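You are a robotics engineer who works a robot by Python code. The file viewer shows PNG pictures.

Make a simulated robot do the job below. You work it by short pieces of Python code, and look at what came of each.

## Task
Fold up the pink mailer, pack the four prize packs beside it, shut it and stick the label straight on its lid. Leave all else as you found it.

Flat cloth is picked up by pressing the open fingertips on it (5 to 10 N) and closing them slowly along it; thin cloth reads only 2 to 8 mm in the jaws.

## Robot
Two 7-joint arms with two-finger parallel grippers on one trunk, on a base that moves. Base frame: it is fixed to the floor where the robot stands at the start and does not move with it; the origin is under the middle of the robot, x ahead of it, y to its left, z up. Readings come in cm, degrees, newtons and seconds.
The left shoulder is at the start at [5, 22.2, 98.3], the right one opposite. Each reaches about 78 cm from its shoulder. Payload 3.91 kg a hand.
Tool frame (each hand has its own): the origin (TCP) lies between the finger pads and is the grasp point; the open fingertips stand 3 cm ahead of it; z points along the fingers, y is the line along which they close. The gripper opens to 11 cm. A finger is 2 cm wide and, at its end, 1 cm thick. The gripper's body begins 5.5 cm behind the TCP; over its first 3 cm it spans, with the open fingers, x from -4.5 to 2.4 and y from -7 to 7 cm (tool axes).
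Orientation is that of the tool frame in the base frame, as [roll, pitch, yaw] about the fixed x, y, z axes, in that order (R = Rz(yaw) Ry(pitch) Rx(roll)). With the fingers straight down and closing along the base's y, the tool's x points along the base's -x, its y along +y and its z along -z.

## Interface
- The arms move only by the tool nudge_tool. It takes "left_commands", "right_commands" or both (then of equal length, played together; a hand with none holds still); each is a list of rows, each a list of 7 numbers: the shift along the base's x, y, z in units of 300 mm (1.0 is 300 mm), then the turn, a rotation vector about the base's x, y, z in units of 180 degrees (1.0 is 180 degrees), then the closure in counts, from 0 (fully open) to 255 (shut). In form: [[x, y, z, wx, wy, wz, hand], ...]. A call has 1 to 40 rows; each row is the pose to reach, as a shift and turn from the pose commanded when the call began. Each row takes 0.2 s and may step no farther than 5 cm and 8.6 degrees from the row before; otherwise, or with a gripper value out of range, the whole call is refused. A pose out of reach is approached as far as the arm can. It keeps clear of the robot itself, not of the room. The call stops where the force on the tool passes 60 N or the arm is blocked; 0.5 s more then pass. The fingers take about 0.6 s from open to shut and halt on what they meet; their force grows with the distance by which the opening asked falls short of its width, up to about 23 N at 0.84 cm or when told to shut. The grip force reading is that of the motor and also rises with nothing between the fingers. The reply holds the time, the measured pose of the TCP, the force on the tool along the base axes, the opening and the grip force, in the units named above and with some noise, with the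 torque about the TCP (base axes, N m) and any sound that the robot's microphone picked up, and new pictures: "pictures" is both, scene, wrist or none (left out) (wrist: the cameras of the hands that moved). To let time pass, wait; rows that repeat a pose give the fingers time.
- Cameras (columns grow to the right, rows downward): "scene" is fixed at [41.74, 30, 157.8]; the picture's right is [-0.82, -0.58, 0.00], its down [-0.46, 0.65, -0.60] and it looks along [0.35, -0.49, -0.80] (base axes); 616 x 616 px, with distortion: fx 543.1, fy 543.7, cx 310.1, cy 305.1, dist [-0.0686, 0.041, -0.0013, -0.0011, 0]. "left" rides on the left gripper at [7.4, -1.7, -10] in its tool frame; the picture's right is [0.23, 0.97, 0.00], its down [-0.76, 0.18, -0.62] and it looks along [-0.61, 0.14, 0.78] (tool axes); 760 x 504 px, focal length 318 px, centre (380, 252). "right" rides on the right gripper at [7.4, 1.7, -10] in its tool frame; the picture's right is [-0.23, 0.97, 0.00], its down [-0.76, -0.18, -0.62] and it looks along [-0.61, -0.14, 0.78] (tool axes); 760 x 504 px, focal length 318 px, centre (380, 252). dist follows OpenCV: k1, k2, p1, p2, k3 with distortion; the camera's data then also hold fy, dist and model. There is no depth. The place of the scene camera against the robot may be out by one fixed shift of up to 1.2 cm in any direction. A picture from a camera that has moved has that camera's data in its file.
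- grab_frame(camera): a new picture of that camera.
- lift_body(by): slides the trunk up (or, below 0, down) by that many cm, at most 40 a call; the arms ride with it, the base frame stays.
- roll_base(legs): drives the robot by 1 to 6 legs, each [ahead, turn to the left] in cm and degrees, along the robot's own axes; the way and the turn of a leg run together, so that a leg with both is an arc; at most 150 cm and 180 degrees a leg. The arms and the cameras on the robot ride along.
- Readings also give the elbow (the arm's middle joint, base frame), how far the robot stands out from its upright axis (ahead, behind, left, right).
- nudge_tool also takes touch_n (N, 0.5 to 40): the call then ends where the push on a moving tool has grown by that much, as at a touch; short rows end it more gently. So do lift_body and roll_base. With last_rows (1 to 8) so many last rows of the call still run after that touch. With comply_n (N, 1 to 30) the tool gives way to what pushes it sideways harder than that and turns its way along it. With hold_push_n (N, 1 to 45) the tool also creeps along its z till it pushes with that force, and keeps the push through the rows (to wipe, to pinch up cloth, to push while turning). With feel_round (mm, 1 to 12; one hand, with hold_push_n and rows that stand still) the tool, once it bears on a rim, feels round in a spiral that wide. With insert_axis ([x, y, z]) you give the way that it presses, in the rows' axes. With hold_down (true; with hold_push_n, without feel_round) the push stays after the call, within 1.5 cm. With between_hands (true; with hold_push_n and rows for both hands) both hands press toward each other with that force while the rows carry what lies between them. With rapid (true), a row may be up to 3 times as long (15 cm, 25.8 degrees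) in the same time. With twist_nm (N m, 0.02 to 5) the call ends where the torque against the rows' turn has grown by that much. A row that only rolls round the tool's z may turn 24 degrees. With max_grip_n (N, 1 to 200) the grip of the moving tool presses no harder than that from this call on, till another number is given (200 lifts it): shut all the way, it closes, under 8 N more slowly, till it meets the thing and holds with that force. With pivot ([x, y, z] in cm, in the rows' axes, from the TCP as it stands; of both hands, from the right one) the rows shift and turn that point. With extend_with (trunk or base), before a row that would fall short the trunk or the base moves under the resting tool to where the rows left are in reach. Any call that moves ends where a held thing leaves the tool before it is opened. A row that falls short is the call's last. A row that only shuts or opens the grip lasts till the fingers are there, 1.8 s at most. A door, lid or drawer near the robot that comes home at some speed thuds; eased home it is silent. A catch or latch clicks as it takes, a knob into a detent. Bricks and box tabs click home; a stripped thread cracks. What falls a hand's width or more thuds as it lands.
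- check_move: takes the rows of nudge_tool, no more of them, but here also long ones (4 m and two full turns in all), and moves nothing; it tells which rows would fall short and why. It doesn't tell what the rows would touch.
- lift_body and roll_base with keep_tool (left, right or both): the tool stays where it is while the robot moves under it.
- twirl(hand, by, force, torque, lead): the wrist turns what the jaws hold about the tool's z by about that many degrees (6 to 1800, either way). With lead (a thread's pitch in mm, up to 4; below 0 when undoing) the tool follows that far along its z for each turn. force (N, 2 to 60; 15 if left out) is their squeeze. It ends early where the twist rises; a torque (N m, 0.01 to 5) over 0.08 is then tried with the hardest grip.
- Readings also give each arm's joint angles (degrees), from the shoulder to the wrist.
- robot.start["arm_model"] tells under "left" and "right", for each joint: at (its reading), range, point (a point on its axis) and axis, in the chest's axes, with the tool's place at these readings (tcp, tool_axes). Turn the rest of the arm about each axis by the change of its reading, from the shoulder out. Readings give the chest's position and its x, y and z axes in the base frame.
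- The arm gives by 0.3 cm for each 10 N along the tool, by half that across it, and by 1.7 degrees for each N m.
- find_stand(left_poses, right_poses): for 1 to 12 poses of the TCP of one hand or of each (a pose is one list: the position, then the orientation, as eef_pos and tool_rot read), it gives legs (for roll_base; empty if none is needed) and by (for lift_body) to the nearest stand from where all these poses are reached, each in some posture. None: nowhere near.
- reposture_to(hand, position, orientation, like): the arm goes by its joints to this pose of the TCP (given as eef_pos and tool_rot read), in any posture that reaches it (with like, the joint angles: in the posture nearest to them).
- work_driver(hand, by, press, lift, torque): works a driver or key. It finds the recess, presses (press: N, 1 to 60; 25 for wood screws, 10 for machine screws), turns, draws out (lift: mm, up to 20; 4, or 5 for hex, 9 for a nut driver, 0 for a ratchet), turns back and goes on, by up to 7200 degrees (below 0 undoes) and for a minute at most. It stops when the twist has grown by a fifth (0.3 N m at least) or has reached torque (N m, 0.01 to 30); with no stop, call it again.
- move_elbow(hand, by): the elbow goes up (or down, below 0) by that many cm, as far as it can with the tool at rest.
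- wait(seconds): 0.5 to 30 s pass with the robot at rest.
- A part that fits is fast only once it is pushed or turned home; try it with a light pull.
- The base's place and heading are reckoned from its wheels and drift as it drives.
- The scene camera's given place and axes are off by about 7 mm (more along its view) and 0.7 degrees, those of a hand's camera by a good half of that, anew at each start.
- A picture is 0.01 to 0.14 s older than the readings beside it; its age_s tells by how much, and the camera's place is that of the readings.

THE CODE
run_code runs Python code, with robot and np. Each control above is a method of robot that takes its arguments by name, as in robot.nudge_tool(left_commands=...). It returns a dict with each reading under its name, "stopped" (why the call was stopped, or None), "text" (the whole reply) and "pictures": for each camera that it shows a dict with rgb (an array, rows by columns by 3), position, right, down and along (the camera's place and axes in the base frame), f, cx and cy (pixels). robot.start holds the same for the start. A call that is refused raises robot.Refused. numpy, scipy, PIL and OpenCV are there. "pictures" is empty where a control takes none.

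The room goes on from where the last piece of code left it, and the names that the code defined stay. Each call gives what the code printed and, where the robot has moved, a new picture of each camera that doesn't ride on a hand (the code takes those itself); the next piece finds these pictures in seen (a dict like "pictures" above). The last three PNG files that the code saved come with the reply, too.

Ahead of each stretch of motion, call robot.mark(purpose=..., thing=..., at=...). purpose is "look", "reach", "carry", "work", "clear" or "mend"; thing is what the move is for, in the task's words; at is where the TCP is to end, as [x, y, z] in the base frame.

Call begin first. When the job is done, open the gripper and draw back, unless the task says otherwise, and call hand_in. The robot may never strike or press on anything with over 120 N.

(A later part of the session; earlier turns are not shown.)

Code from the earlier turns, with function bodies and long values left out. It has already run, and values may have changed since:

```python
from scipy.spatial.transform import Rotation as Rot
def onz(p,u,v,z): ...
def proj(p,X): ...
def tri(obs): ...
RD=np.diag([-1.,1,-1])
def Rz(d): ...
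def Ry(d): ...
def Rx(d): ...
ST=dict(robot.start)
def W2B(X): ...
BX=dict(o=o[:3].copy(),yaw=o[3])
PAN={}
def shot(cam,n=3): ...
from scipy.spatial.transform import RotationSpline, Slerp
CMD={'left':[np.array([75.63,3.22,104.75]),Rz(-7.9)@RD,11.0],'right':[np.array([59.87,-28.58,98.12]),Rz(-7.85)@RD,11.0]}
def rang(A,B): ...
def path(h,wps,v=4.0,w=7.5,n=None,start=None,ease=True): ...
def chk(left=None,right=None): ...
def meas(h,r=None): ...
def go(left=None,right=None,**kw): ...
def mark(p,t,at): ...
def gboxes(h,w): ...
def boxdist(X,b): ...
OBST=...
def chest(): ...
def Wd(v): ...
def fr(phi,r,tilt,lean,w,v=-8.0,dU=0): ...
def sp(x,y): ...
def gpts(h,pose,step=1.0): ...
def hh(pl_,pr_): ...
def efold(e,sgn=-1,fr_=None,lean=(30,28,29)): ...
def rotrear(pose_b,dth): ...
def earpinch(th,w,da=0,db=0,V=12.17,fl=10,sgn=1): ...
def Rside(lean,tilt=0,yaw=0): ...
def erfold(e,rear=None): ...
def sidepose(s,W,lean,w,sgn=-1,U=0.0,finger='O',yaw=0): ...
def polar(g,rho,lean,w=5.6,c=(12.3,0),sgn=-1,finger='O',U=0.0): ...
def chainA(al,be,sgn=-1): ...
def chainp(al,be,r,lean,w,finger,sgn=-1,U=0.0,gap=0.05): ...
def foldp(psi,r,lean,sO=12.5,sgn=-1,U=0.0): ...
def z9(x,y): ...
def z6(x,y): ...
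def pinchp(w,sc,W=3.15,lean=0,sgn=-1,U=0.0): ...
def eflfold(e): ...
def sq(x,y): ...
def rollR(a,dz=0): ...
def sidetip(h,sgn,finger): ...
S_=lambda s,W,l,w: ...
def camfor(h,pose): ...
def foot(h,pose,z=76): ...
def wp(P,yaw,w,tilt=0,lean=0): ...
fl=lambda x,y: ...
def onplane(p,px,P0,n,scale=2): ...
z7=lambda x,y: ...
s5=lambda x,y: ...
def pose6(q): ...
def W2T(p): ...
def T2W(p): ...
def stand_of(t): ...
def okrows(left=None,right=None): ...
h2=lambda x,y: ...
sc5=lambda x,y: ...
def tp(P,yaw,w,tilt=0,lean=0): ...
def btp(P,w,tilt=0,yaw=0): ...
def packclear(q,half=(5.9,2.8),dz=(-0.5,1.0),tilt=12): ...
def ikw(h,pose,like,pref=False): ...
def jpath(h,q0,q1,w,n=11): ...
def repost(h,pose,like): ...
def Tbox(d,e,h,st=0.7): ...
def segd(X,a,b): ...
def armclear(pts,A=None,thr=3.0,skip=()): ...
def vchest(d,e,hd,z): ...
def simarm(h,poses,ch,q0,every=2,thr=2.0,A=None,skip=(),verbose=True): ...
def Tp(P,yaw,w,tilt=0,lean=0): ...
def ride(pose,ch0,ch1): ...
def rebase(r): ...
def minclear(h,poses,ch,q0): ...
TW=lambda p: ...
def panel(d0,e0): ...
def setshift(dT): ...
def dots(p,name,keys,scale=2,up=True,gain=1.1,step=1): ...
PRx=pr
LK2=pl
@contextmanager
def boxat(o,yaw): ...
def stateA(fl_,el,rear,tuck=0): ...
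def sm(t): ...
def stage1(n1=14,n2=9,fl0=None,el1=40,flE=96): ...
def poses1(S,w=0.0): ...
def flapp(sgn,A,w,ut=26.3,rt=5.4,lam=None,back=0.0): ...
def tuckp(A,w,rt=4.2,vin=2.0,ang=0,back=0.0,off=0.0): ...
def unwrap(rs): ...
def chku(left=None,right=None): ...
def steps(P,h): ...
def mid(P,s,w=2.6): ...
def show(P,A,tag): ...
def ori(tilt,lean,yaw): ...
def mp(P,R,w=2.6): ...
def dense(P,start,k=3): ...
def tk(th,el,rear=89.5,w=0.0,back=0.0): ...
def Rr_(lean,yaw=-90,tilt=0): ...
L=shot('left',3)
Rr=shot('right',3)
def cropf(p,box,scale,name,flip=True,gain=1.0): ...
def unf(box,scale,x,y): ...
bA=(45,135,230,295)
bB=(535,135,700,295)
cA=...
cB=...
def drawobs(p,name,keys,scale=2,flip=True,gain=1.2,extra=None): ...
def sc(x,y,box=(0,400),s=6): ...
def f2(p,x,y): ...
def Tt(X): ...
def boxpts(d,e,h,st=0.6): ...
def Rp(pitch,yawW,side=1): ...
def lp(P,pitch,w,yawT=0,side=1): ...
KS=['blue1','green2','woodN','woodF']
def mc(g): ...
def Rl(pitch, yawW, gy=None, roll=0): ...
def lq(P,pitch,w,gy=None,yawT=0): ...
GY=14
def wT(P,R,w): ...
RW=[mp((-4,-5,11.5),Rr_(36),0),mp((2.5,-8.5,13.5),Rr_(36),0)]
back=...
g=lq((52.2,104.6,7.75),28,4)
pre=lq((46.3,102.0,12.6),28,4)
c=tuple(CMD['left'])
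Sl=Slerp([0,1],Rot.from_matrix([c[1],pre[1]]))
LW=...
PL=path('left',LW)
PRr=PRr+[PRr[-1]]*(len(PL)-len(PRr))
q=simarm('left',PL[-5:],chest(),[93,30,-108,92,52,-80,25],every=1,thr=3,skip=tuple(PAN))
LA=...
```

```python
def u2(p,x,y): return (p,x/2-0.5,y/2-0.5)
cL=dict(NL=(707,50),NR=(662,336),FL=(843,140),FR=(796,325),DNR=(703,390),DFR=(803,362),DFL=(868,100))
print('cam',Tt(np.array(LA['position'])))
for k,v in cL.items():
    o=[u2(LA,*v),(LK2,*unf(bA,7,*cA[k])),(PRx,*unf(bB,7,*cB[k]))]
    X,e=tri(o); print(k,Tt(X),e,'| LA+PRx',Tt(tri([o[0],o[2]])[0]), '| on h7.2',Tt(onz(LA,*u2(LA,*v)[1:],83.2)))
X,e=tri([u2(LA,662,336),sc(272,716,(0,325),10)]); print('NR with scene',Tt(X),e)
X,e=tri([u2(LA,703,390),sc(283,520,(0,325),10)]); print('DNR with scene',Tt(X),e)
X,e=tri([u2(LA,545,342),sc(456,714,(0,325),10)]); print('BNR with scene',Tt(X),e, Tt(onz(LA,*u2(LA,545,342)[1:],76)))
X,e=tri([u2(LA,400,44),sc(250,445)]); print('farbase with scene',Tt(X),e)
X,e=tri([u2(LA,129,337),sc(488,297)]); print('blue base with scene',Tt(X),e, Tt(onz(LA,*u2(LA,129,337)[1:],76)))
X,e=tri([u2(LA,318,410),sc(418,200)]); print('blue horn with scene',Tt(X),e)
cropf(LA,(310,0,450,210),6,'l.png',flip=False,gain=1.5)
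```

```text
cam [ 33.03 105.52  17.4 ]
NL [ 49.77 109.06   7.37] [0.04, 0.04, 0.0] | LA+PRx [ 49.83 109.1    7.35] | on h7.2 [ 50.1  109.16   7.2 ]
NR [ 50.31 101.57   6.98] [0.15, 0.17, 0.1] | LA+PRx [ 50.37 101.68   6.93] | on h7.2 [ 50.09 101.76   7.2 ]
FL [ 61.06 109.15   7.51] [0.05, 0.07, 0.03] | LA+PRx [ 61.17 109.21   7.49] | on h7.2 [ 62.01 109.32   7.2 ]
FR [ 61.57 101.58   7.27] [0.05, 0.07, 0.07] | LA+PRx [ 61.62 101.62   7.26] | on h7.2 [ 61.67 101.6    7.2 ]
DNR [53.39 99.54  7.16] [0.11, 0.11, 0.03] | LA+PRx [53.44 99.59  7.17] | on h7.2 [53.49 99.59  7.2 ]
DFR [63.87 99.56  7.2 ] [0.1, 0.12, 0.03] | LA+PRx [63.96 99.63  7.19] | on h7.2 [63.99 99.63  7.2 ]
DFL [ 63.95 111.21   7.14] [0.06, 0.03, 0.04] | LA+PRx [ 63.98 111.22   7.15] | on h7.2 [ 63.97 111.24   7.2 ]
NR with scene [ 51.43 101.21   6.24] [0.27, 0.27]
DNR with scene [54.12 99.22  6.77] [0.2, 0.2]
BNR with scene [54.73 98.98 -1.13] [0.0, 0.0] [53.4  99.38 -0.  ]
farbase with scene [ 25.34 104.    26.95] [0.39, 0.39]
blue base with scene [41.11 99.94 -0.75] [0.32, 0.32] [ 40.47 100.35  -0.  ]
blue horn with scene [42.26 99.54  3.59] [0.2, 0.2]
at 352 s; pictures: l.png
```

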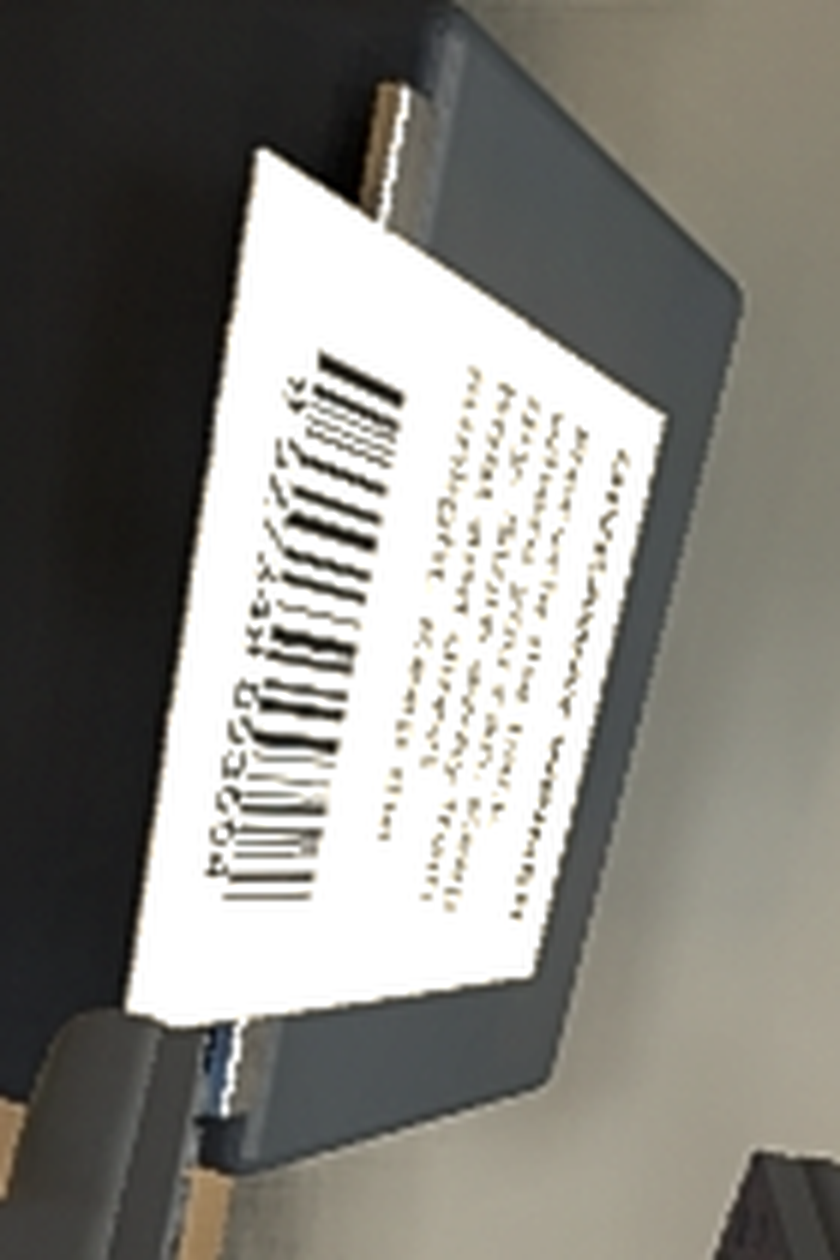

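```python
print('bar',Tt(onz(LA,310+378/6-.5,215/6-.5,83.15)),Tt(onz(LA,310+228/6-.5,1030/6-.5,83.15)))
g=lq((52.0,104.8,7.7),28,4)
PL=path('left',[lq((49.6,103.5,8.8),28,4),g],v=2.0)
q=simarm('left',PL,chest(),ST['left_joint angles'],every=1,thr=2.2,skip=tuple(PAN))
for p_,R_,w_ in dense(PL,tuple(CMD['left']),2):
    print([Tt(p_+R_@np.array([x,-2,3]))[[0,2]].tolist() for x in (-.95,.95)],end=' ')
if chk(PL):
    mark('reach','label',g[0]); r=go(PL)
    LB=shot('left',4); SB=shot('scene',4)
    cropf(LB,(0,0,760,504),2,'l.png',flip=False,gain=1.3); cropf(SB,(0,320,160,560),5,'s.png',flip=False,gain=1.3)
```

```text
bar [ 52.51 109.3    7.15] [ 52.42 101.36   7.15]
0 tip [ 46.7 102.1  12. ] [88, 42, -122, 81, 10, -45, 14] 0.0 elb [  7. 110.  38.] D 47.0  | cam/woodN:1.9
1 tip [ 47.6 102.5  10.7] [86, 40, -122, 77, 9, -43, 15] 0.0 elb [  8. 109.  37.] D 48.4  | cam/woodN:1.6
2 tip [ 48.7 103.1   9.5] [83, 38, -122, 71, 9, -40, 16] 0.0 elb [  8. 108.  36.] D 50.1  | cam/woodN:1.4
3 tip [ 50.  103.7   8.5] [82, 35, -121, 64, 9, -36, 17] 0.0 elb [  9. 107.  35.] D 51.7  | body/blue1:2.1 cam/woodN:1.1
4 tip [ 51.3 104.4   7.9] [80, 33, -121, 58, 9, -32, 17] 0.0 elb [ 10. 106.  34.] D 53.2  | body/blue1:1.5 cam/woodN:1.1 body/woodF:2.0
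5 tip [ 52.  104.8   7.7] [79, 31, -121, 54, 10, -30, 16] 0.0 elb [ 10. 105.  34.] D 54.0  | body/blue1:1.3 cam/woodN:1.6 body/woodF:1.5 cam/woodF:2.0 f-/disp:1.7
[[45.72, 10.46], [45.31, 10.68]] [[45.93, 10.09], [45.52, 10.3]] [[46.38, 9.45], [45.97, 9.67]] [[46.83, 8.81], [46.42, 9.03]] [[47.42, 8.2], [47.01, 8.41]] [[48.01, 7.58], [47.6, 7.8]] [[48.66, 7.12], [48.25, 7.33]] [[49.3, 6.65], [48.9, 6.87]] [[49.93, 6.36], [49.52, 6.57]] [[50.56, 6.06], [50.15, 6.28]] [[50.91, 5.94], [50.5, 6.16]] [[51.26, 5.83], [50.86, 6.04]] check: every row is in reach
t 354.0 stopped: None | chest [27.25, 3.28, 115.71] | ["left joints allow a turn about the tool's z of: [210.0, -360.0]", 'stops so far: 2, the hardest at 74 N']
left B [21.13 33.87  8.85] err [ 0.02  0.   -0.09] [-0.  -0.1  0.2] F [-0.2 -0.2 -0.5] T [-0.01  0.04  0.  ] open 3.94 0.0 q [78, 31, -120, 53, 10, -30, 15]
right B [  2.47 -10.23  15.99] err [-0.02  0.03  0.06] [-0.  -0.1  0.1] F [0.3 0.1 0.4] T [0.02 0.01 0.01] open 0.0 18.1 q [90, 37, -106, 80, -54, 53, -63]
at 354 s; pictures: scene, l.png, s.png
```

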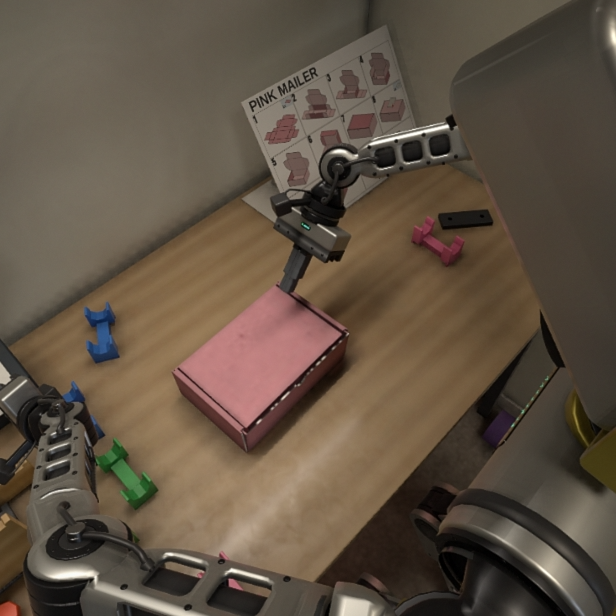

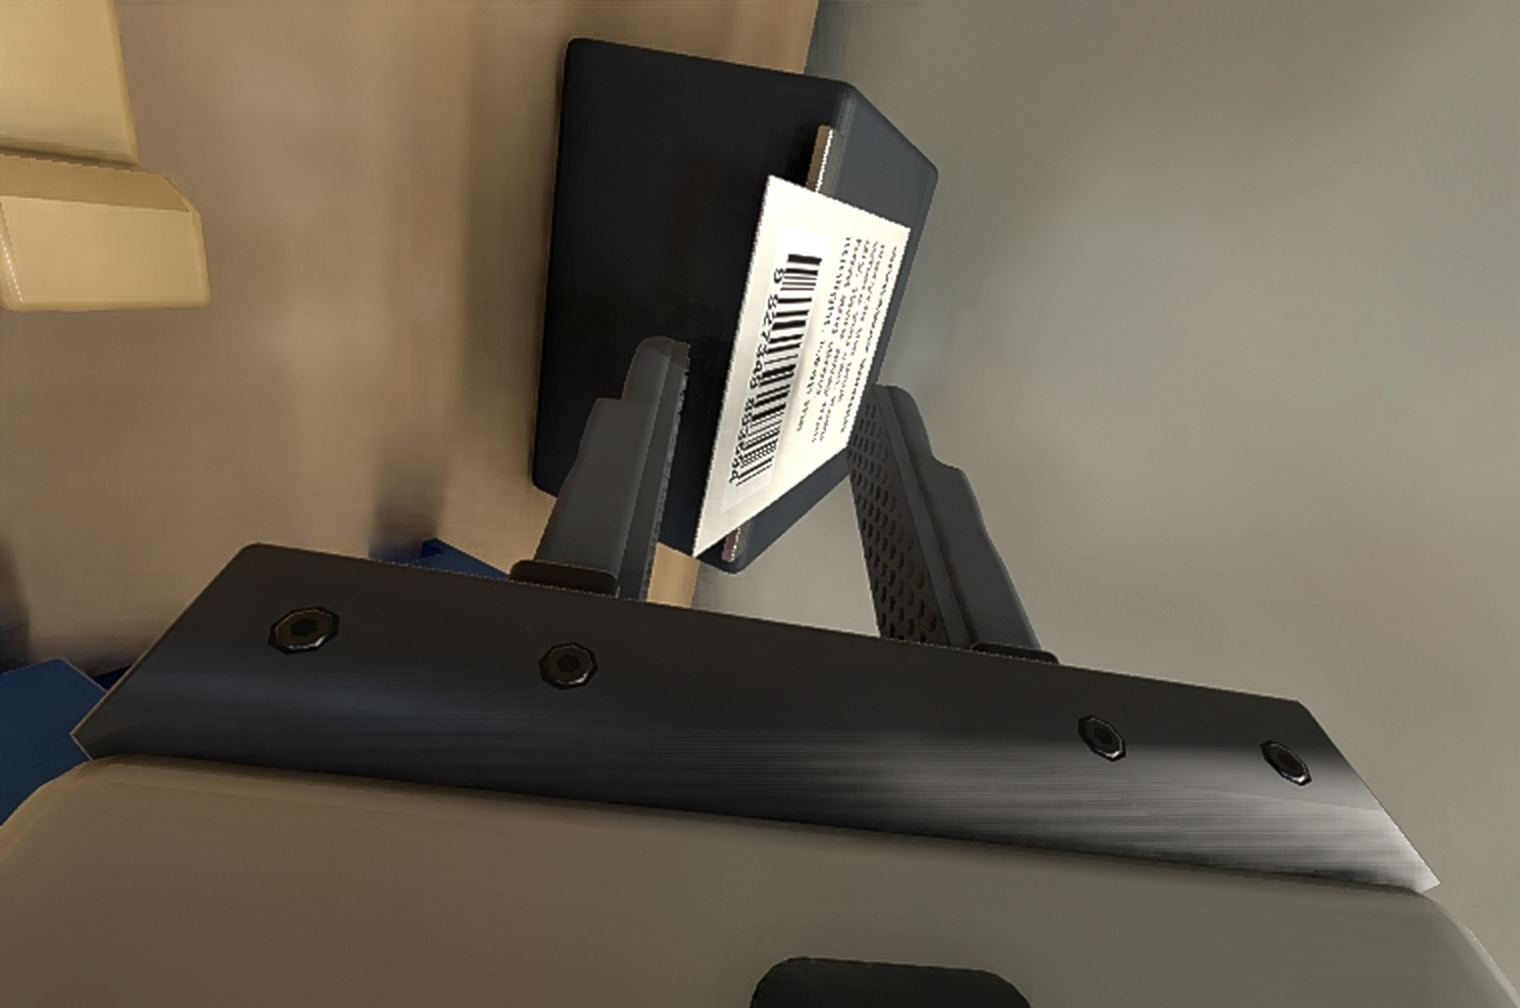

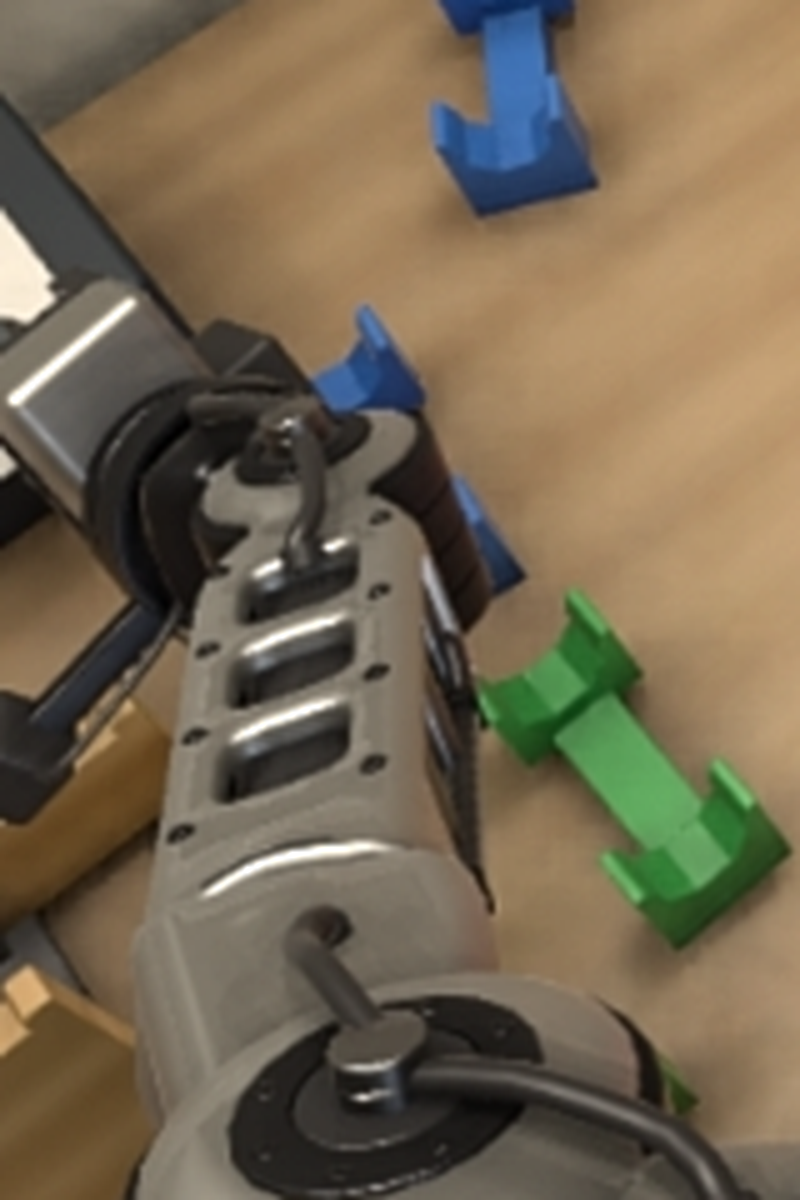

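```python
cB2=dict(NL=(769,176),NR=(694,556),FL=(910,229))
p_,R_=meas('left')
for k,v in cB2.items():
    X,e=tri([u2(LA,*cL[k]),u2(LB,*v)]); print(k,Tt(X),e,'tool',((X-p_)@R_).round(2),'on7.25',Tt(onz(LB,*u2(LB,*v)[1:],83.25)))
print('tip',Tt(p_+3*R_[:,2]))
print('bar',Tt(onz(LB,*u2(LB,833,129)[1:],83.15)),Tt(onz(LB,*u2(LB,731,560)[1:],83.15)))
```

```text
NL [ 50.3  109.22   7.11] [0.03, 0.03] tool [ 4.6  -1.21  2.81] on7.25 [ 50.03 109.22   7.25]
NR [ 49.81 101.83   7.39] [0.03, 0.03] tool [-2.43 -1.2   0.45] on7.25 [ 50.19 101.62   7.25]
FL [ 62.16 109.36   7.16] [0.03, 0.03] tool [ 2.17  4.39 12.98] on7.25 [ 61.84 109.36   7.25]
tip [ 52.03 104.81   7.57]
bar [ 52.82 110.48   7.15] [ 52.78 100.38   7.15]
at 354 s; pictures: none, as the robot has not moved
```

```python
c=tuple(CMD['left'])
PL=[(c[0]+np.array([0,0,dz]),c[1],w) for dz,w in ((0,2.6),(0.05,1.4),(0.1,0),(0.1,0))]
mark('reach','label',PL[-1][0]); r=go(PL,max_grip_n=14)
LC=shot('left',4)
cropf(LC,(0,0,760,504),2,'l.png',flip=False,gain=1.3)
```

```text
t 356.2 stopped: None | chest [27.14, 3.3, 115.78] | ["left joints allow a turn about the tool's z of: [210.0, -360.0]", 'stops so far: 2, the hardest at 74 N']
left B [21.15 33.87  9.47] err [ 0.03 -0.01  0.43] [-0.1 -1.   0.4] F [ 0.2 -0.3  7.4] T [-0.03 -0.28 -0.04] open 0.06 13.9 q [78, 31, -119, 54, 8, -31, 16]
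right B [  2.47 -10.18  15.98] err [-0.03  0.08  0.05] [0.  0.  0.2] F [ 0.6 -0.2  0.3] T [ 0.03  0.02 -0.06] open 0.0 17.8 q [90, 37, -106, 80, -54, 53, -63]
at 356 s; pictures: scene, l.png
```

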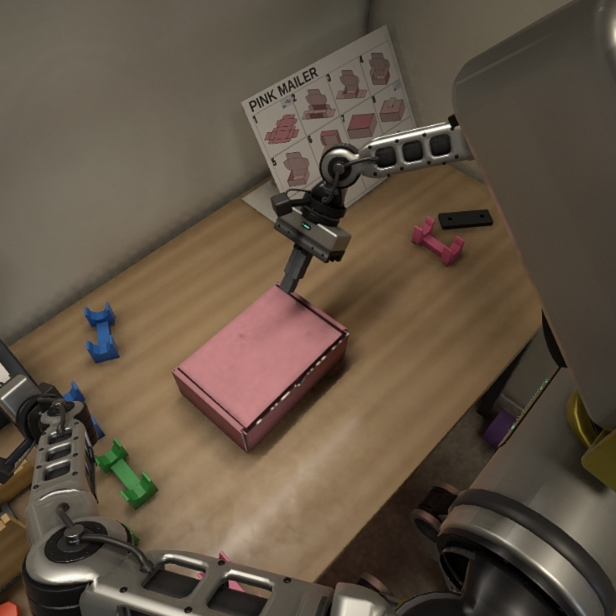

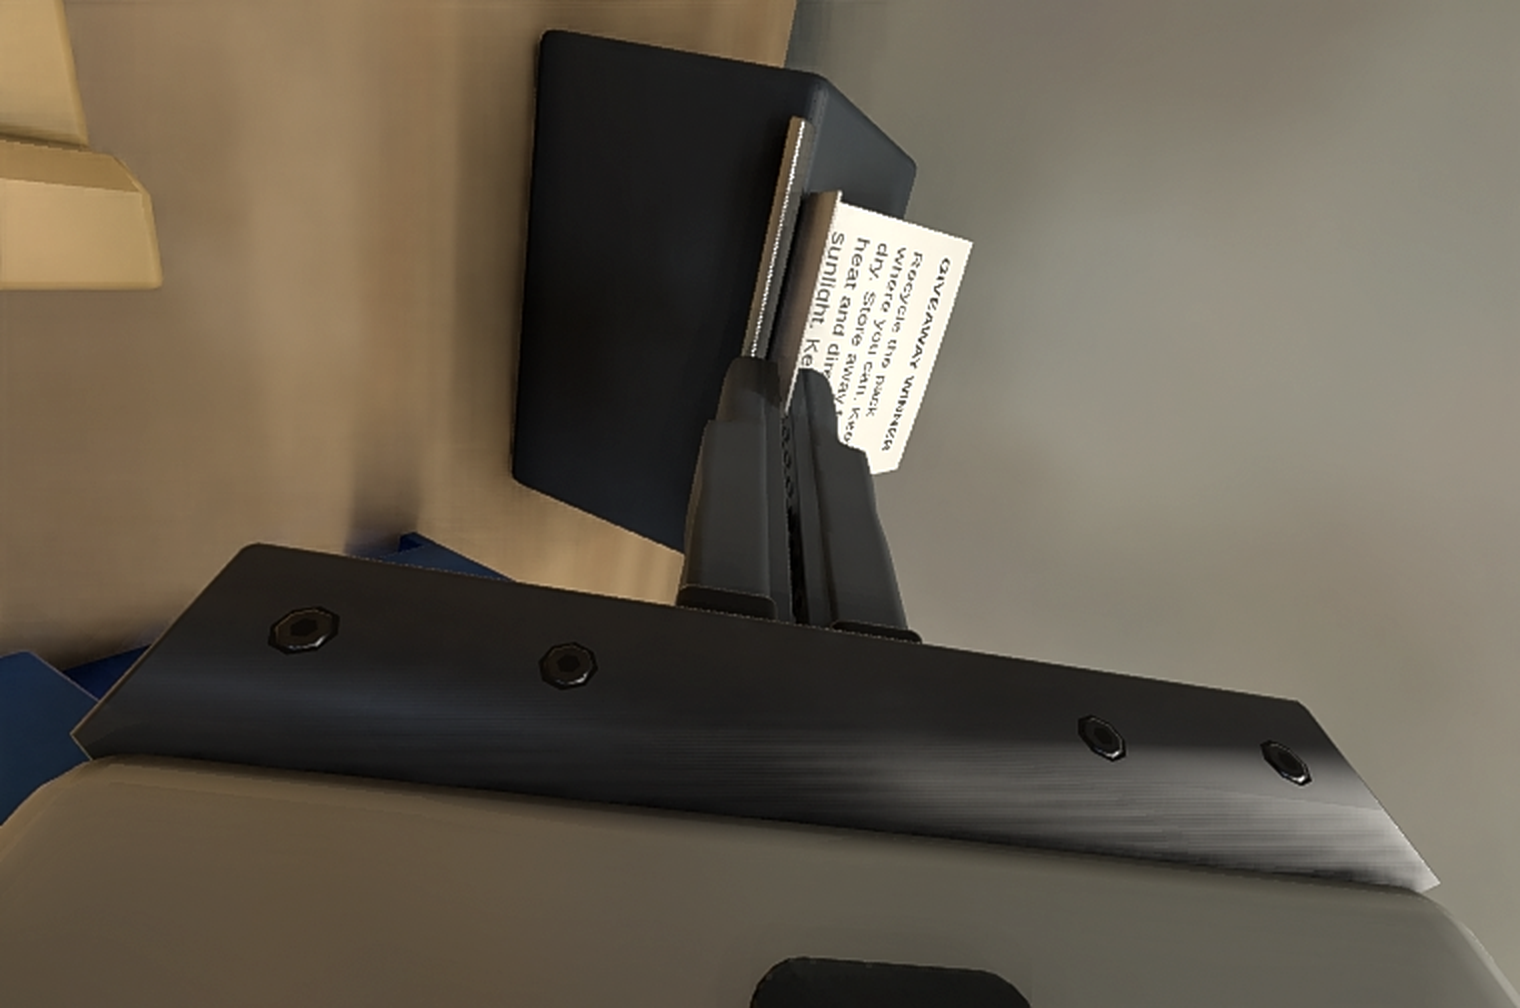

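```python
CMD['left'][2]=0
PL=path('left',[lq((51.7,104.7,10.2),27.5,0),lq((50.0,103.3,14.5),22,0),lq((46.5,99.5,19),12,0)],v=2.6)
q=simarm('left',PL,chest(),ST['left_joint angles'],every=1,thr=2.2,skip=tuple(PAN))
if chk(PL):
    mark('carry','label',PL[-1][0]); r=go(PL)
    LD=shot('left',4); SD=shot('scene',4)
    cropf(LD,(0,0,760,504),2,'l.png',flip=False,gain=1.3); cropf(SD,(0,260,200,500),5,'s.png',flip=False,gain=1.3)
```

```text
0 tip [ 51.9 104.8   8.9] [80, 33, -120, 56, 11, -31, 14] 0.0 elb [ 10. 106.  34.] D 53.6  | cam/woodN:1.5 f+/disp:1.7 f-/disp:1.3
1 tip [ 51.5 104.6  10.9] [83, 35, -120, 61, 11, -34, 14] 0.0 elb [  9. 107.  36.] D 52.4  | cam/woodN:1.8
2 tip [ 50.6 103.9  13.3] [85, 38, -119, 69, 7, -39, 16] 0.0 elb [  8. 108.  37.] D 50.5  | 
3 tip [ 49.6 102.9  15.3] [86, 41, -118, 76, 2, -44, 18] 0.0 elb [  7. 109.  37.] D 48.6  | 
4 tip [ 48.4 101.6  17.1] [86, 43, -117, 82, -2, -50, 21] 0.0 elb [  7. 110.  37.] D 46.8  | 
5 tip [ 47.2 100.3  18.4] [86, 44, -116, 87, -6, -55, 23] 0.0 elb [  6. 110.  37.] D 45.2  | 
6 tip [46.5 99.5 19. ] [86, 44, -116, 90, -7, -58, 24] 0.0 elb [  6. 111.  37.] D 44.3  | 
check: every row is in reach
t 358.1 stopped: None | chest [27.18, 3.29, 115.49] | ["left joints allow a turn about the tool's z of: [220.0, -290.0]", 'stops so far: 2, the hardest at 74 N']
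left B [15.15 28.71 19.38] err [ 0.   -0.05 -0.11] [-0.   0.2  0.2] F [-0.2 -0.8 -0.5] T [-0.    0.01 -0.01] open 0.06 13.7 q [88, 44, -118, 90, -6, -58, 24]
right B [  2.47 -10.16  15.92] err [-0.03  0.1  -0.01] [0.  0.1 0.2] F [-0.7 -0.1  0.3] T [0.   0.   0.04] open 0.0 18.1 q [90, 38, -106, 80, -54, 53, -63]
at 358 s; pictures: scene, l.png, s.png
```

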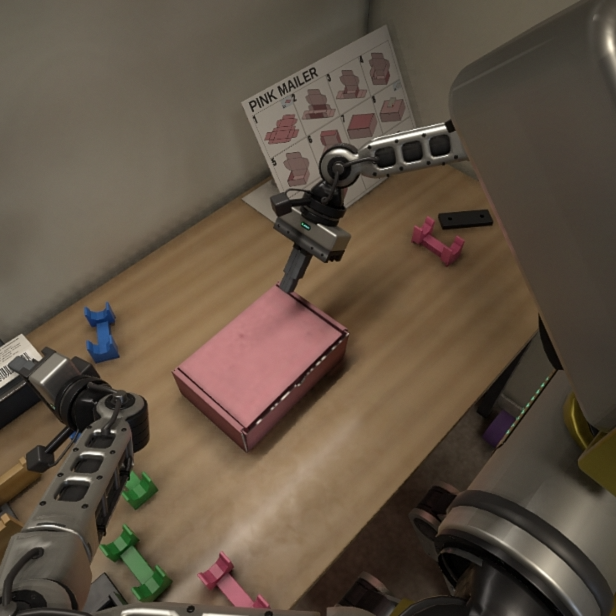

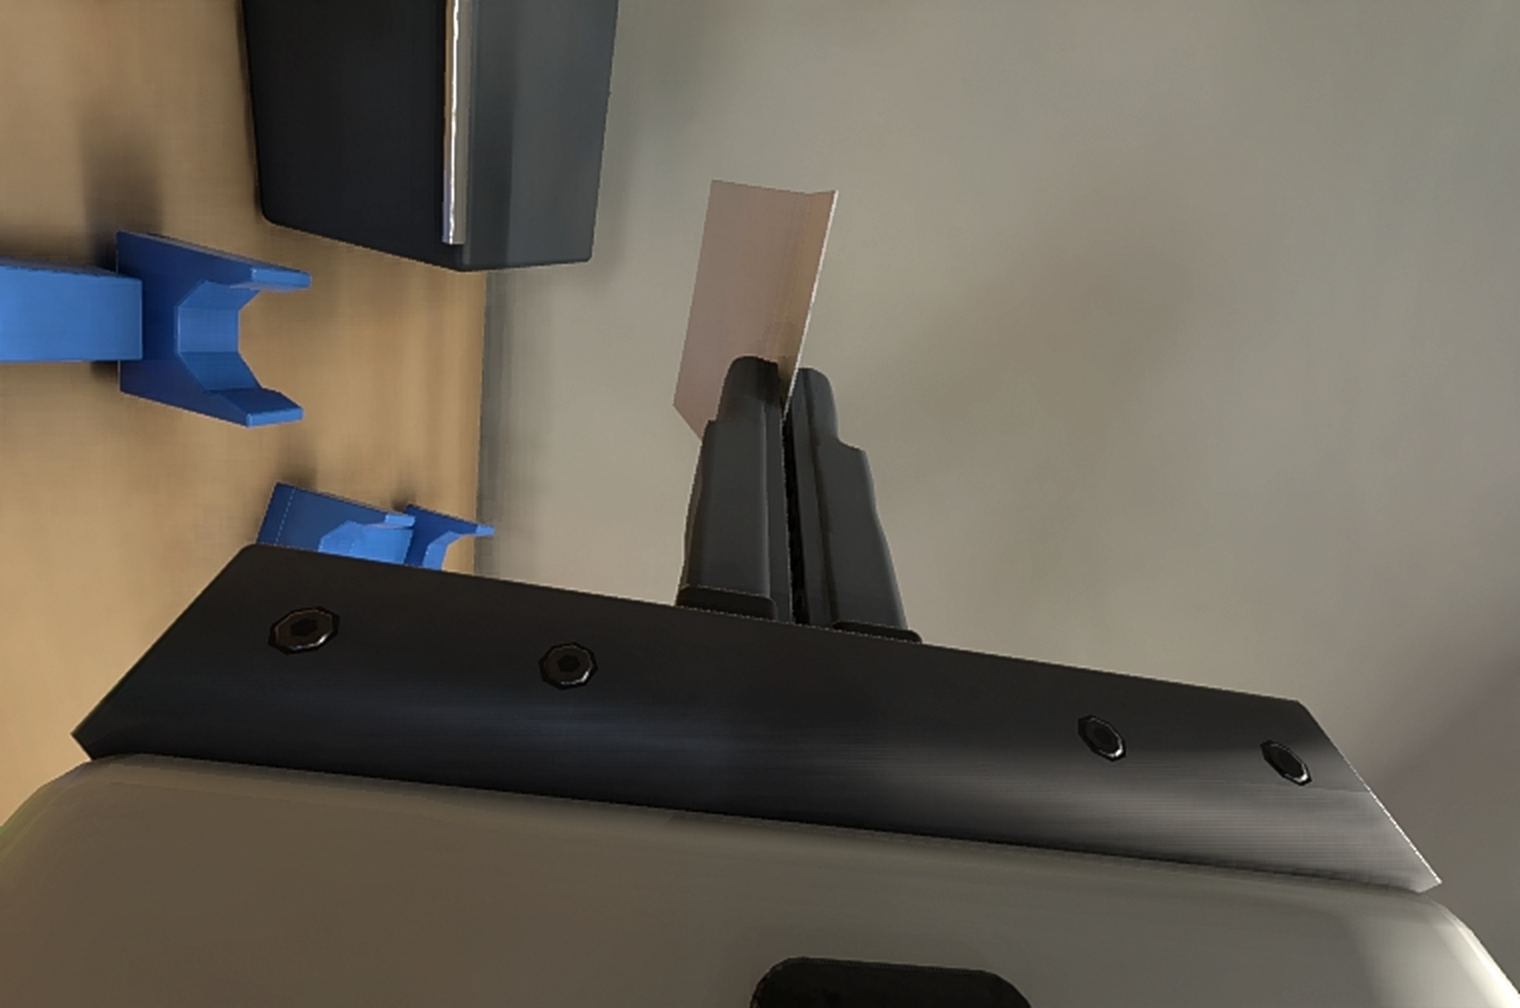

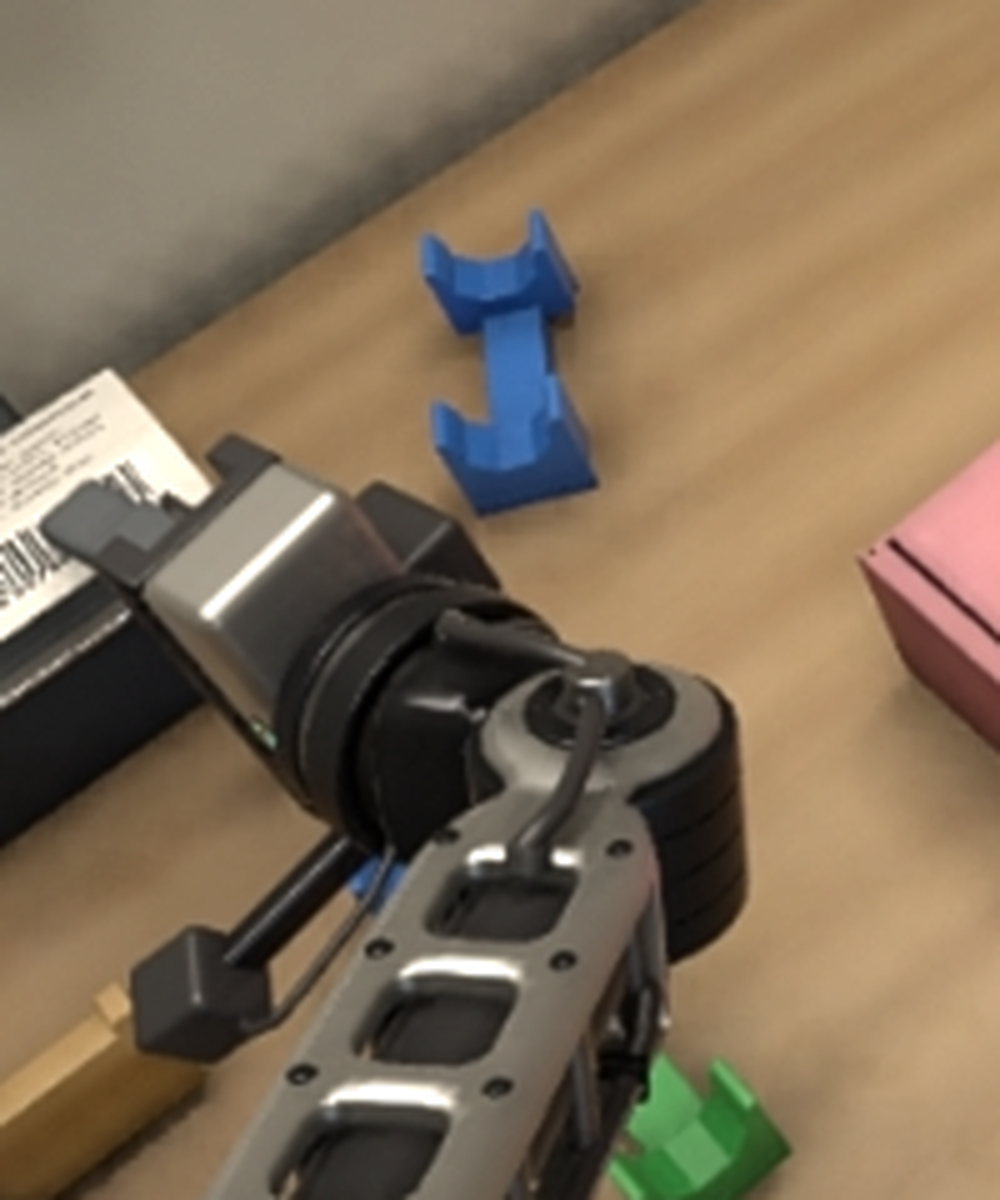

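```python
cropf(LD,(325,75,435,235),7,'l.png',flip=False,gain=1.6)
from scipy.optimize import least_squares
LWID,LLEN=7.62,11.43
def labpts(x):
    "label corners in the tool frame: NL,NR,HL,HR,FL,FR ; x=(x0,z0,yaw,Lt,droop,y0)"
    x0,z0,a,Lt,th,y0=x; a=np.radians(a); th=np.radians(th)
    f=np.array([-np.sin(a),0,np.cos(a)]); l=np.array([np.cos(a),0,np.sin(a)]); up=np.array([0,1.,0]); o=np.array([x0,y0,z0])
    H=o+f*Lt; F=H+(f*np.cos(th)-up*np.sin(th))*(LLEN-Lt)
    return {n+s:P+l*LWID/2*g for n,P in (('N',o),('H',H),('F',F)) for s,g in (('L',1),('R',-1))}
pD=meas('left')
obsD=[(LD,pD,'NL',u2(LD,836,191)[1:],1),(LD,pD,'HL',u2(LD,812,194)[1:],1),(LD,pD,'FL',u2(LD,711,180)[1:],1),(LD,pD,'FR',u2(LD,674,405)[1:],1),(SD,pD,'FR',(108/5-.5,260+369/5-.5),0.3)]
def res(x,obs):
    P=labpts(x); out=[]
    for pic,(p,R),k,uv,w in obs: out+=list(w*(proj(pic,(p+R@P[k])[None])[0,:2]-uv))
    return np.array(out+[x[5]*10])
s=least_squares(res,[0.7,1.4,14,3,20,0],args=(obsD,)); print(s.x.round(2),s.fun.round(1)); XL=s.x
print({k:v.round(2).tolist() for k,v in labpts(XL).items()})
```

```text
[ 1.    1.53 13.71  3.24 16.52 -0.08] [ 0.3  0.  -0.   0.1  0.1  0.4 -0.2 -0.4 -0.8  0.7 -0.8]
{'NL': [4.7, -0.08, 2.44], 'NR': [-2.7, -0.08, 0.63], 'HL': [3.93, -0.08, 5.58], 'HR': [-3.47, -0.08, 3.78], 'FL': [2.07, -2.41, 13.21], 'FR': [-5.33, -2.41, 11.41]}
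at 358 s; pictures: l.png
```

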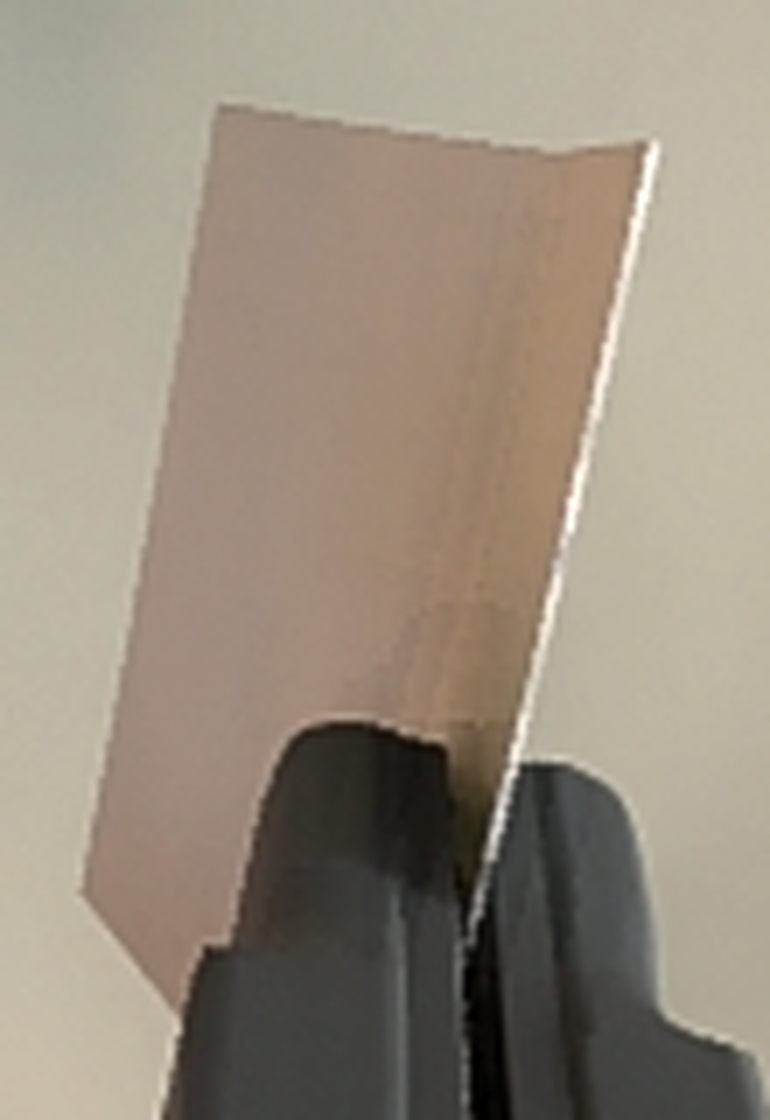

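```python
RD2=shot('right',5); SD2=shot('scene',10)
cropf(RD2,(170,0,510,310),4,'r.png',flip=False); cropf(SD2,(165,275,360,460),7,'s.png',flip=False,gain=1.2)
print(BX)
```

```text
{'o': array([76.  , -2.  , 76.08]), 'yaw': np.float64(-6.0)}
at 358 s; pictures: r.png, s.png
```

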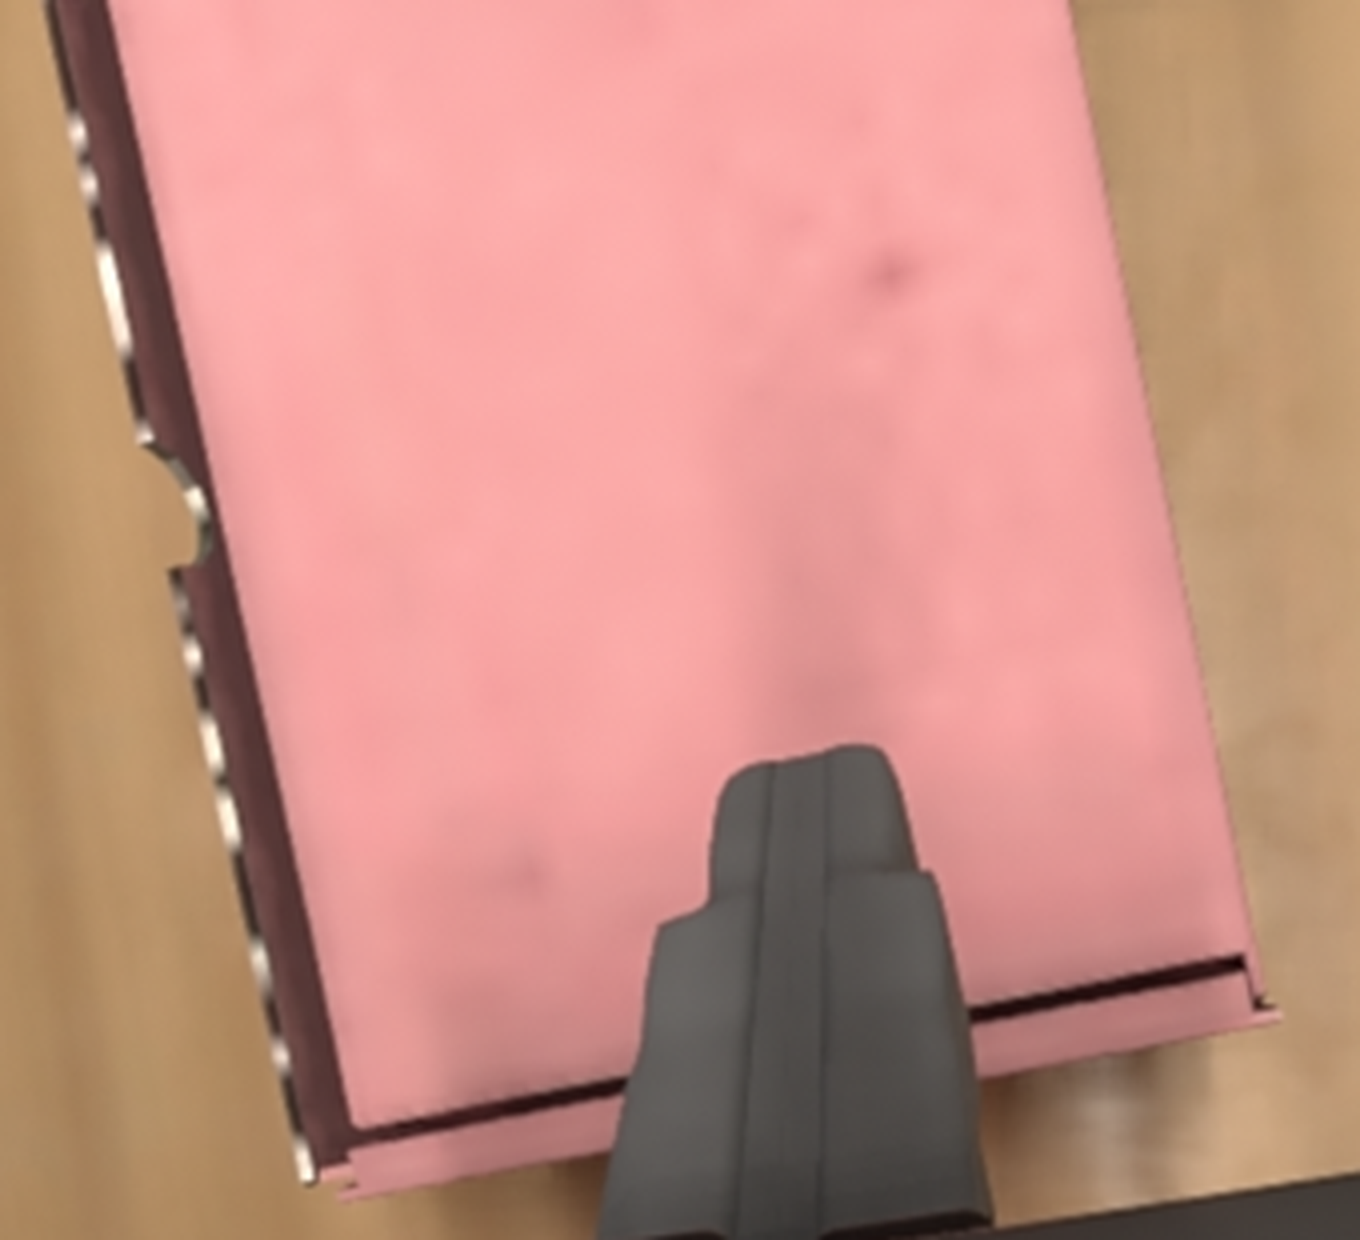

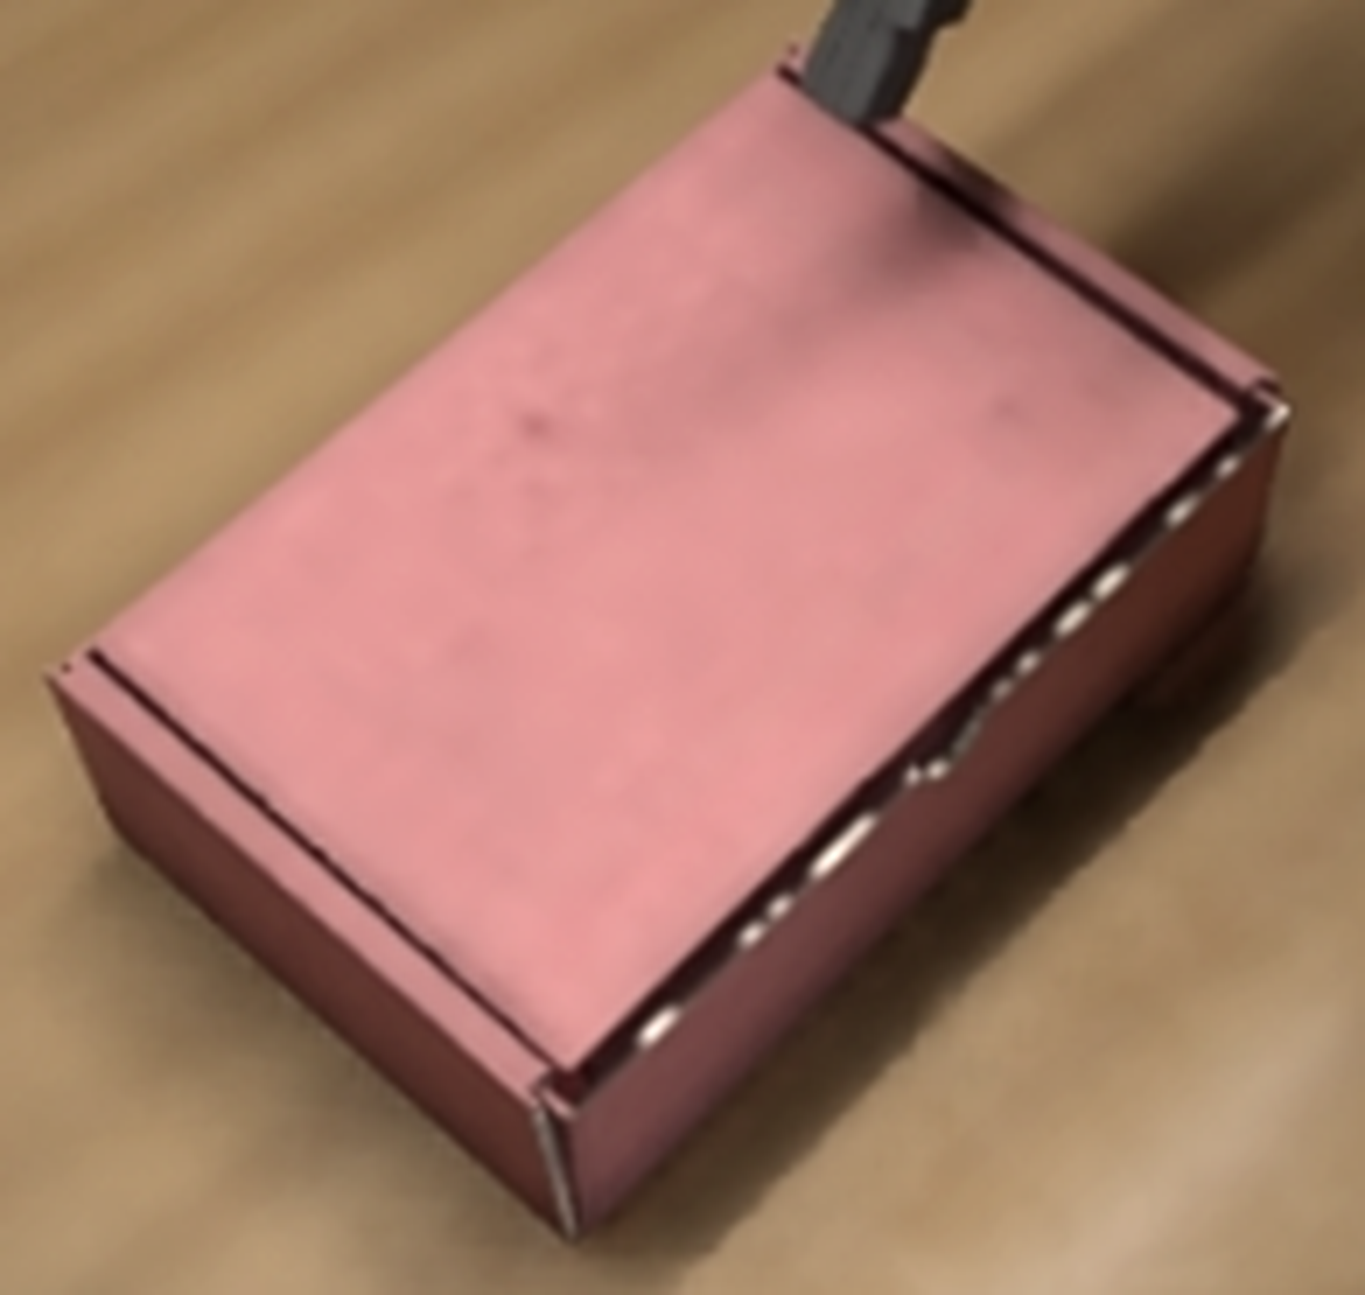

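```python
r4=lambda x,y:(RD2,170+x/4-.5,y/4-.5); s7=lambda x,y:(SD2,165+x/7-.5,275+y/7-.5)
X,e=tri([r4(890,272),u2(Rr,1153,131),u2(L,587,275)]); print('spot',W2B(X).round(2),e)
X,e=tri([r4(890,272),s7(535,425)]); print('spot R+S',W2B(X).round(2),e)
X,e=tri([r4(1243,955),u2(Rr,1413,626)]); print('FRcorner',W2B(X).round(2),e)
X,e=tri([r4(354,1128),s7(1238,412)]); print('NRcorner',W2B(X).round(2),e)
for W in (7.8,8.0):
    z=BX['o'][2]+W; print('W',W)
    for n,o in (('R NR',r4(354,1128)),('R front top',r4(109,0)),('R FR',r4(1247,953)),('R rear top',r4(1070,0)),('R notchL',r4(146,440)),('R notchR',r4(176,572)),('R wallNR',r4(310,1183)),('R outer FR',r4(1282,1018)),
                ('S NL',s7(570,1070)),('S NR',s7(1238,412)),('S FL',s7(95,650)),('S FR',s7(776,73)),('L FL',u2(L,1009,486)),('L FR',u2(L,35,318))):
        print(' ',n,W2B(onz(o[0],o[1],o[2],z))[:2].round(2),end=';')
    print()
```

```text
spot [4.54 0.5  7.71] [0.08, 0.08, 0.14]
spot R+S [4.53 0.26 8.13] [0.06, 0.06]
FRcorner [  8.   -11.05   7.62] [0.03, 0.03]
NRcorner [ -7.29 -11.4    7.45] [0.08, 0.08]
W 7.8
  R NR [ -7.05 -11.32];  R front top [-7.45  7.99];  R FR [  8.02 -11.05];  R rear top [7.86 3.65];  R notchL [-8.34  0.82];  R notchR [-8.28 -1.45];  R wallNR [ -8.05 -12.12];  R outer FR [  8.37 -12.14];  S NL [-7.75 11.08];  S NR [ -7.46 -11.29];  S FL [ 7.81 11.22];  S FR [  8.01 -11.39];  L FL [ 7.72 11.6 ];  L FR [  8.27 -11.  ];
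W 8.0
  R NR [ -6.94 -11.31];  R front top [-7.34  7.81];  R FR [  7.98 -11.04];  R rear top [7.83 3.51];  R notchL [-8.22  0.71];  R notchR [-8.15 -1.54];  R wallNR [ -7.92 -12.1 ];  R outer FR [  8.33 -12.12];  S NL [-7.83 11.13];  S NR [ -7.54 -11.19];  S FL [ 7.69 11.27];  S FR [  7.89 -11.28];  L FL [ 7.59 11.47];  L FR [  8.14 -10.78];
at 358 s; pictures: none, as the robot has not moved
```

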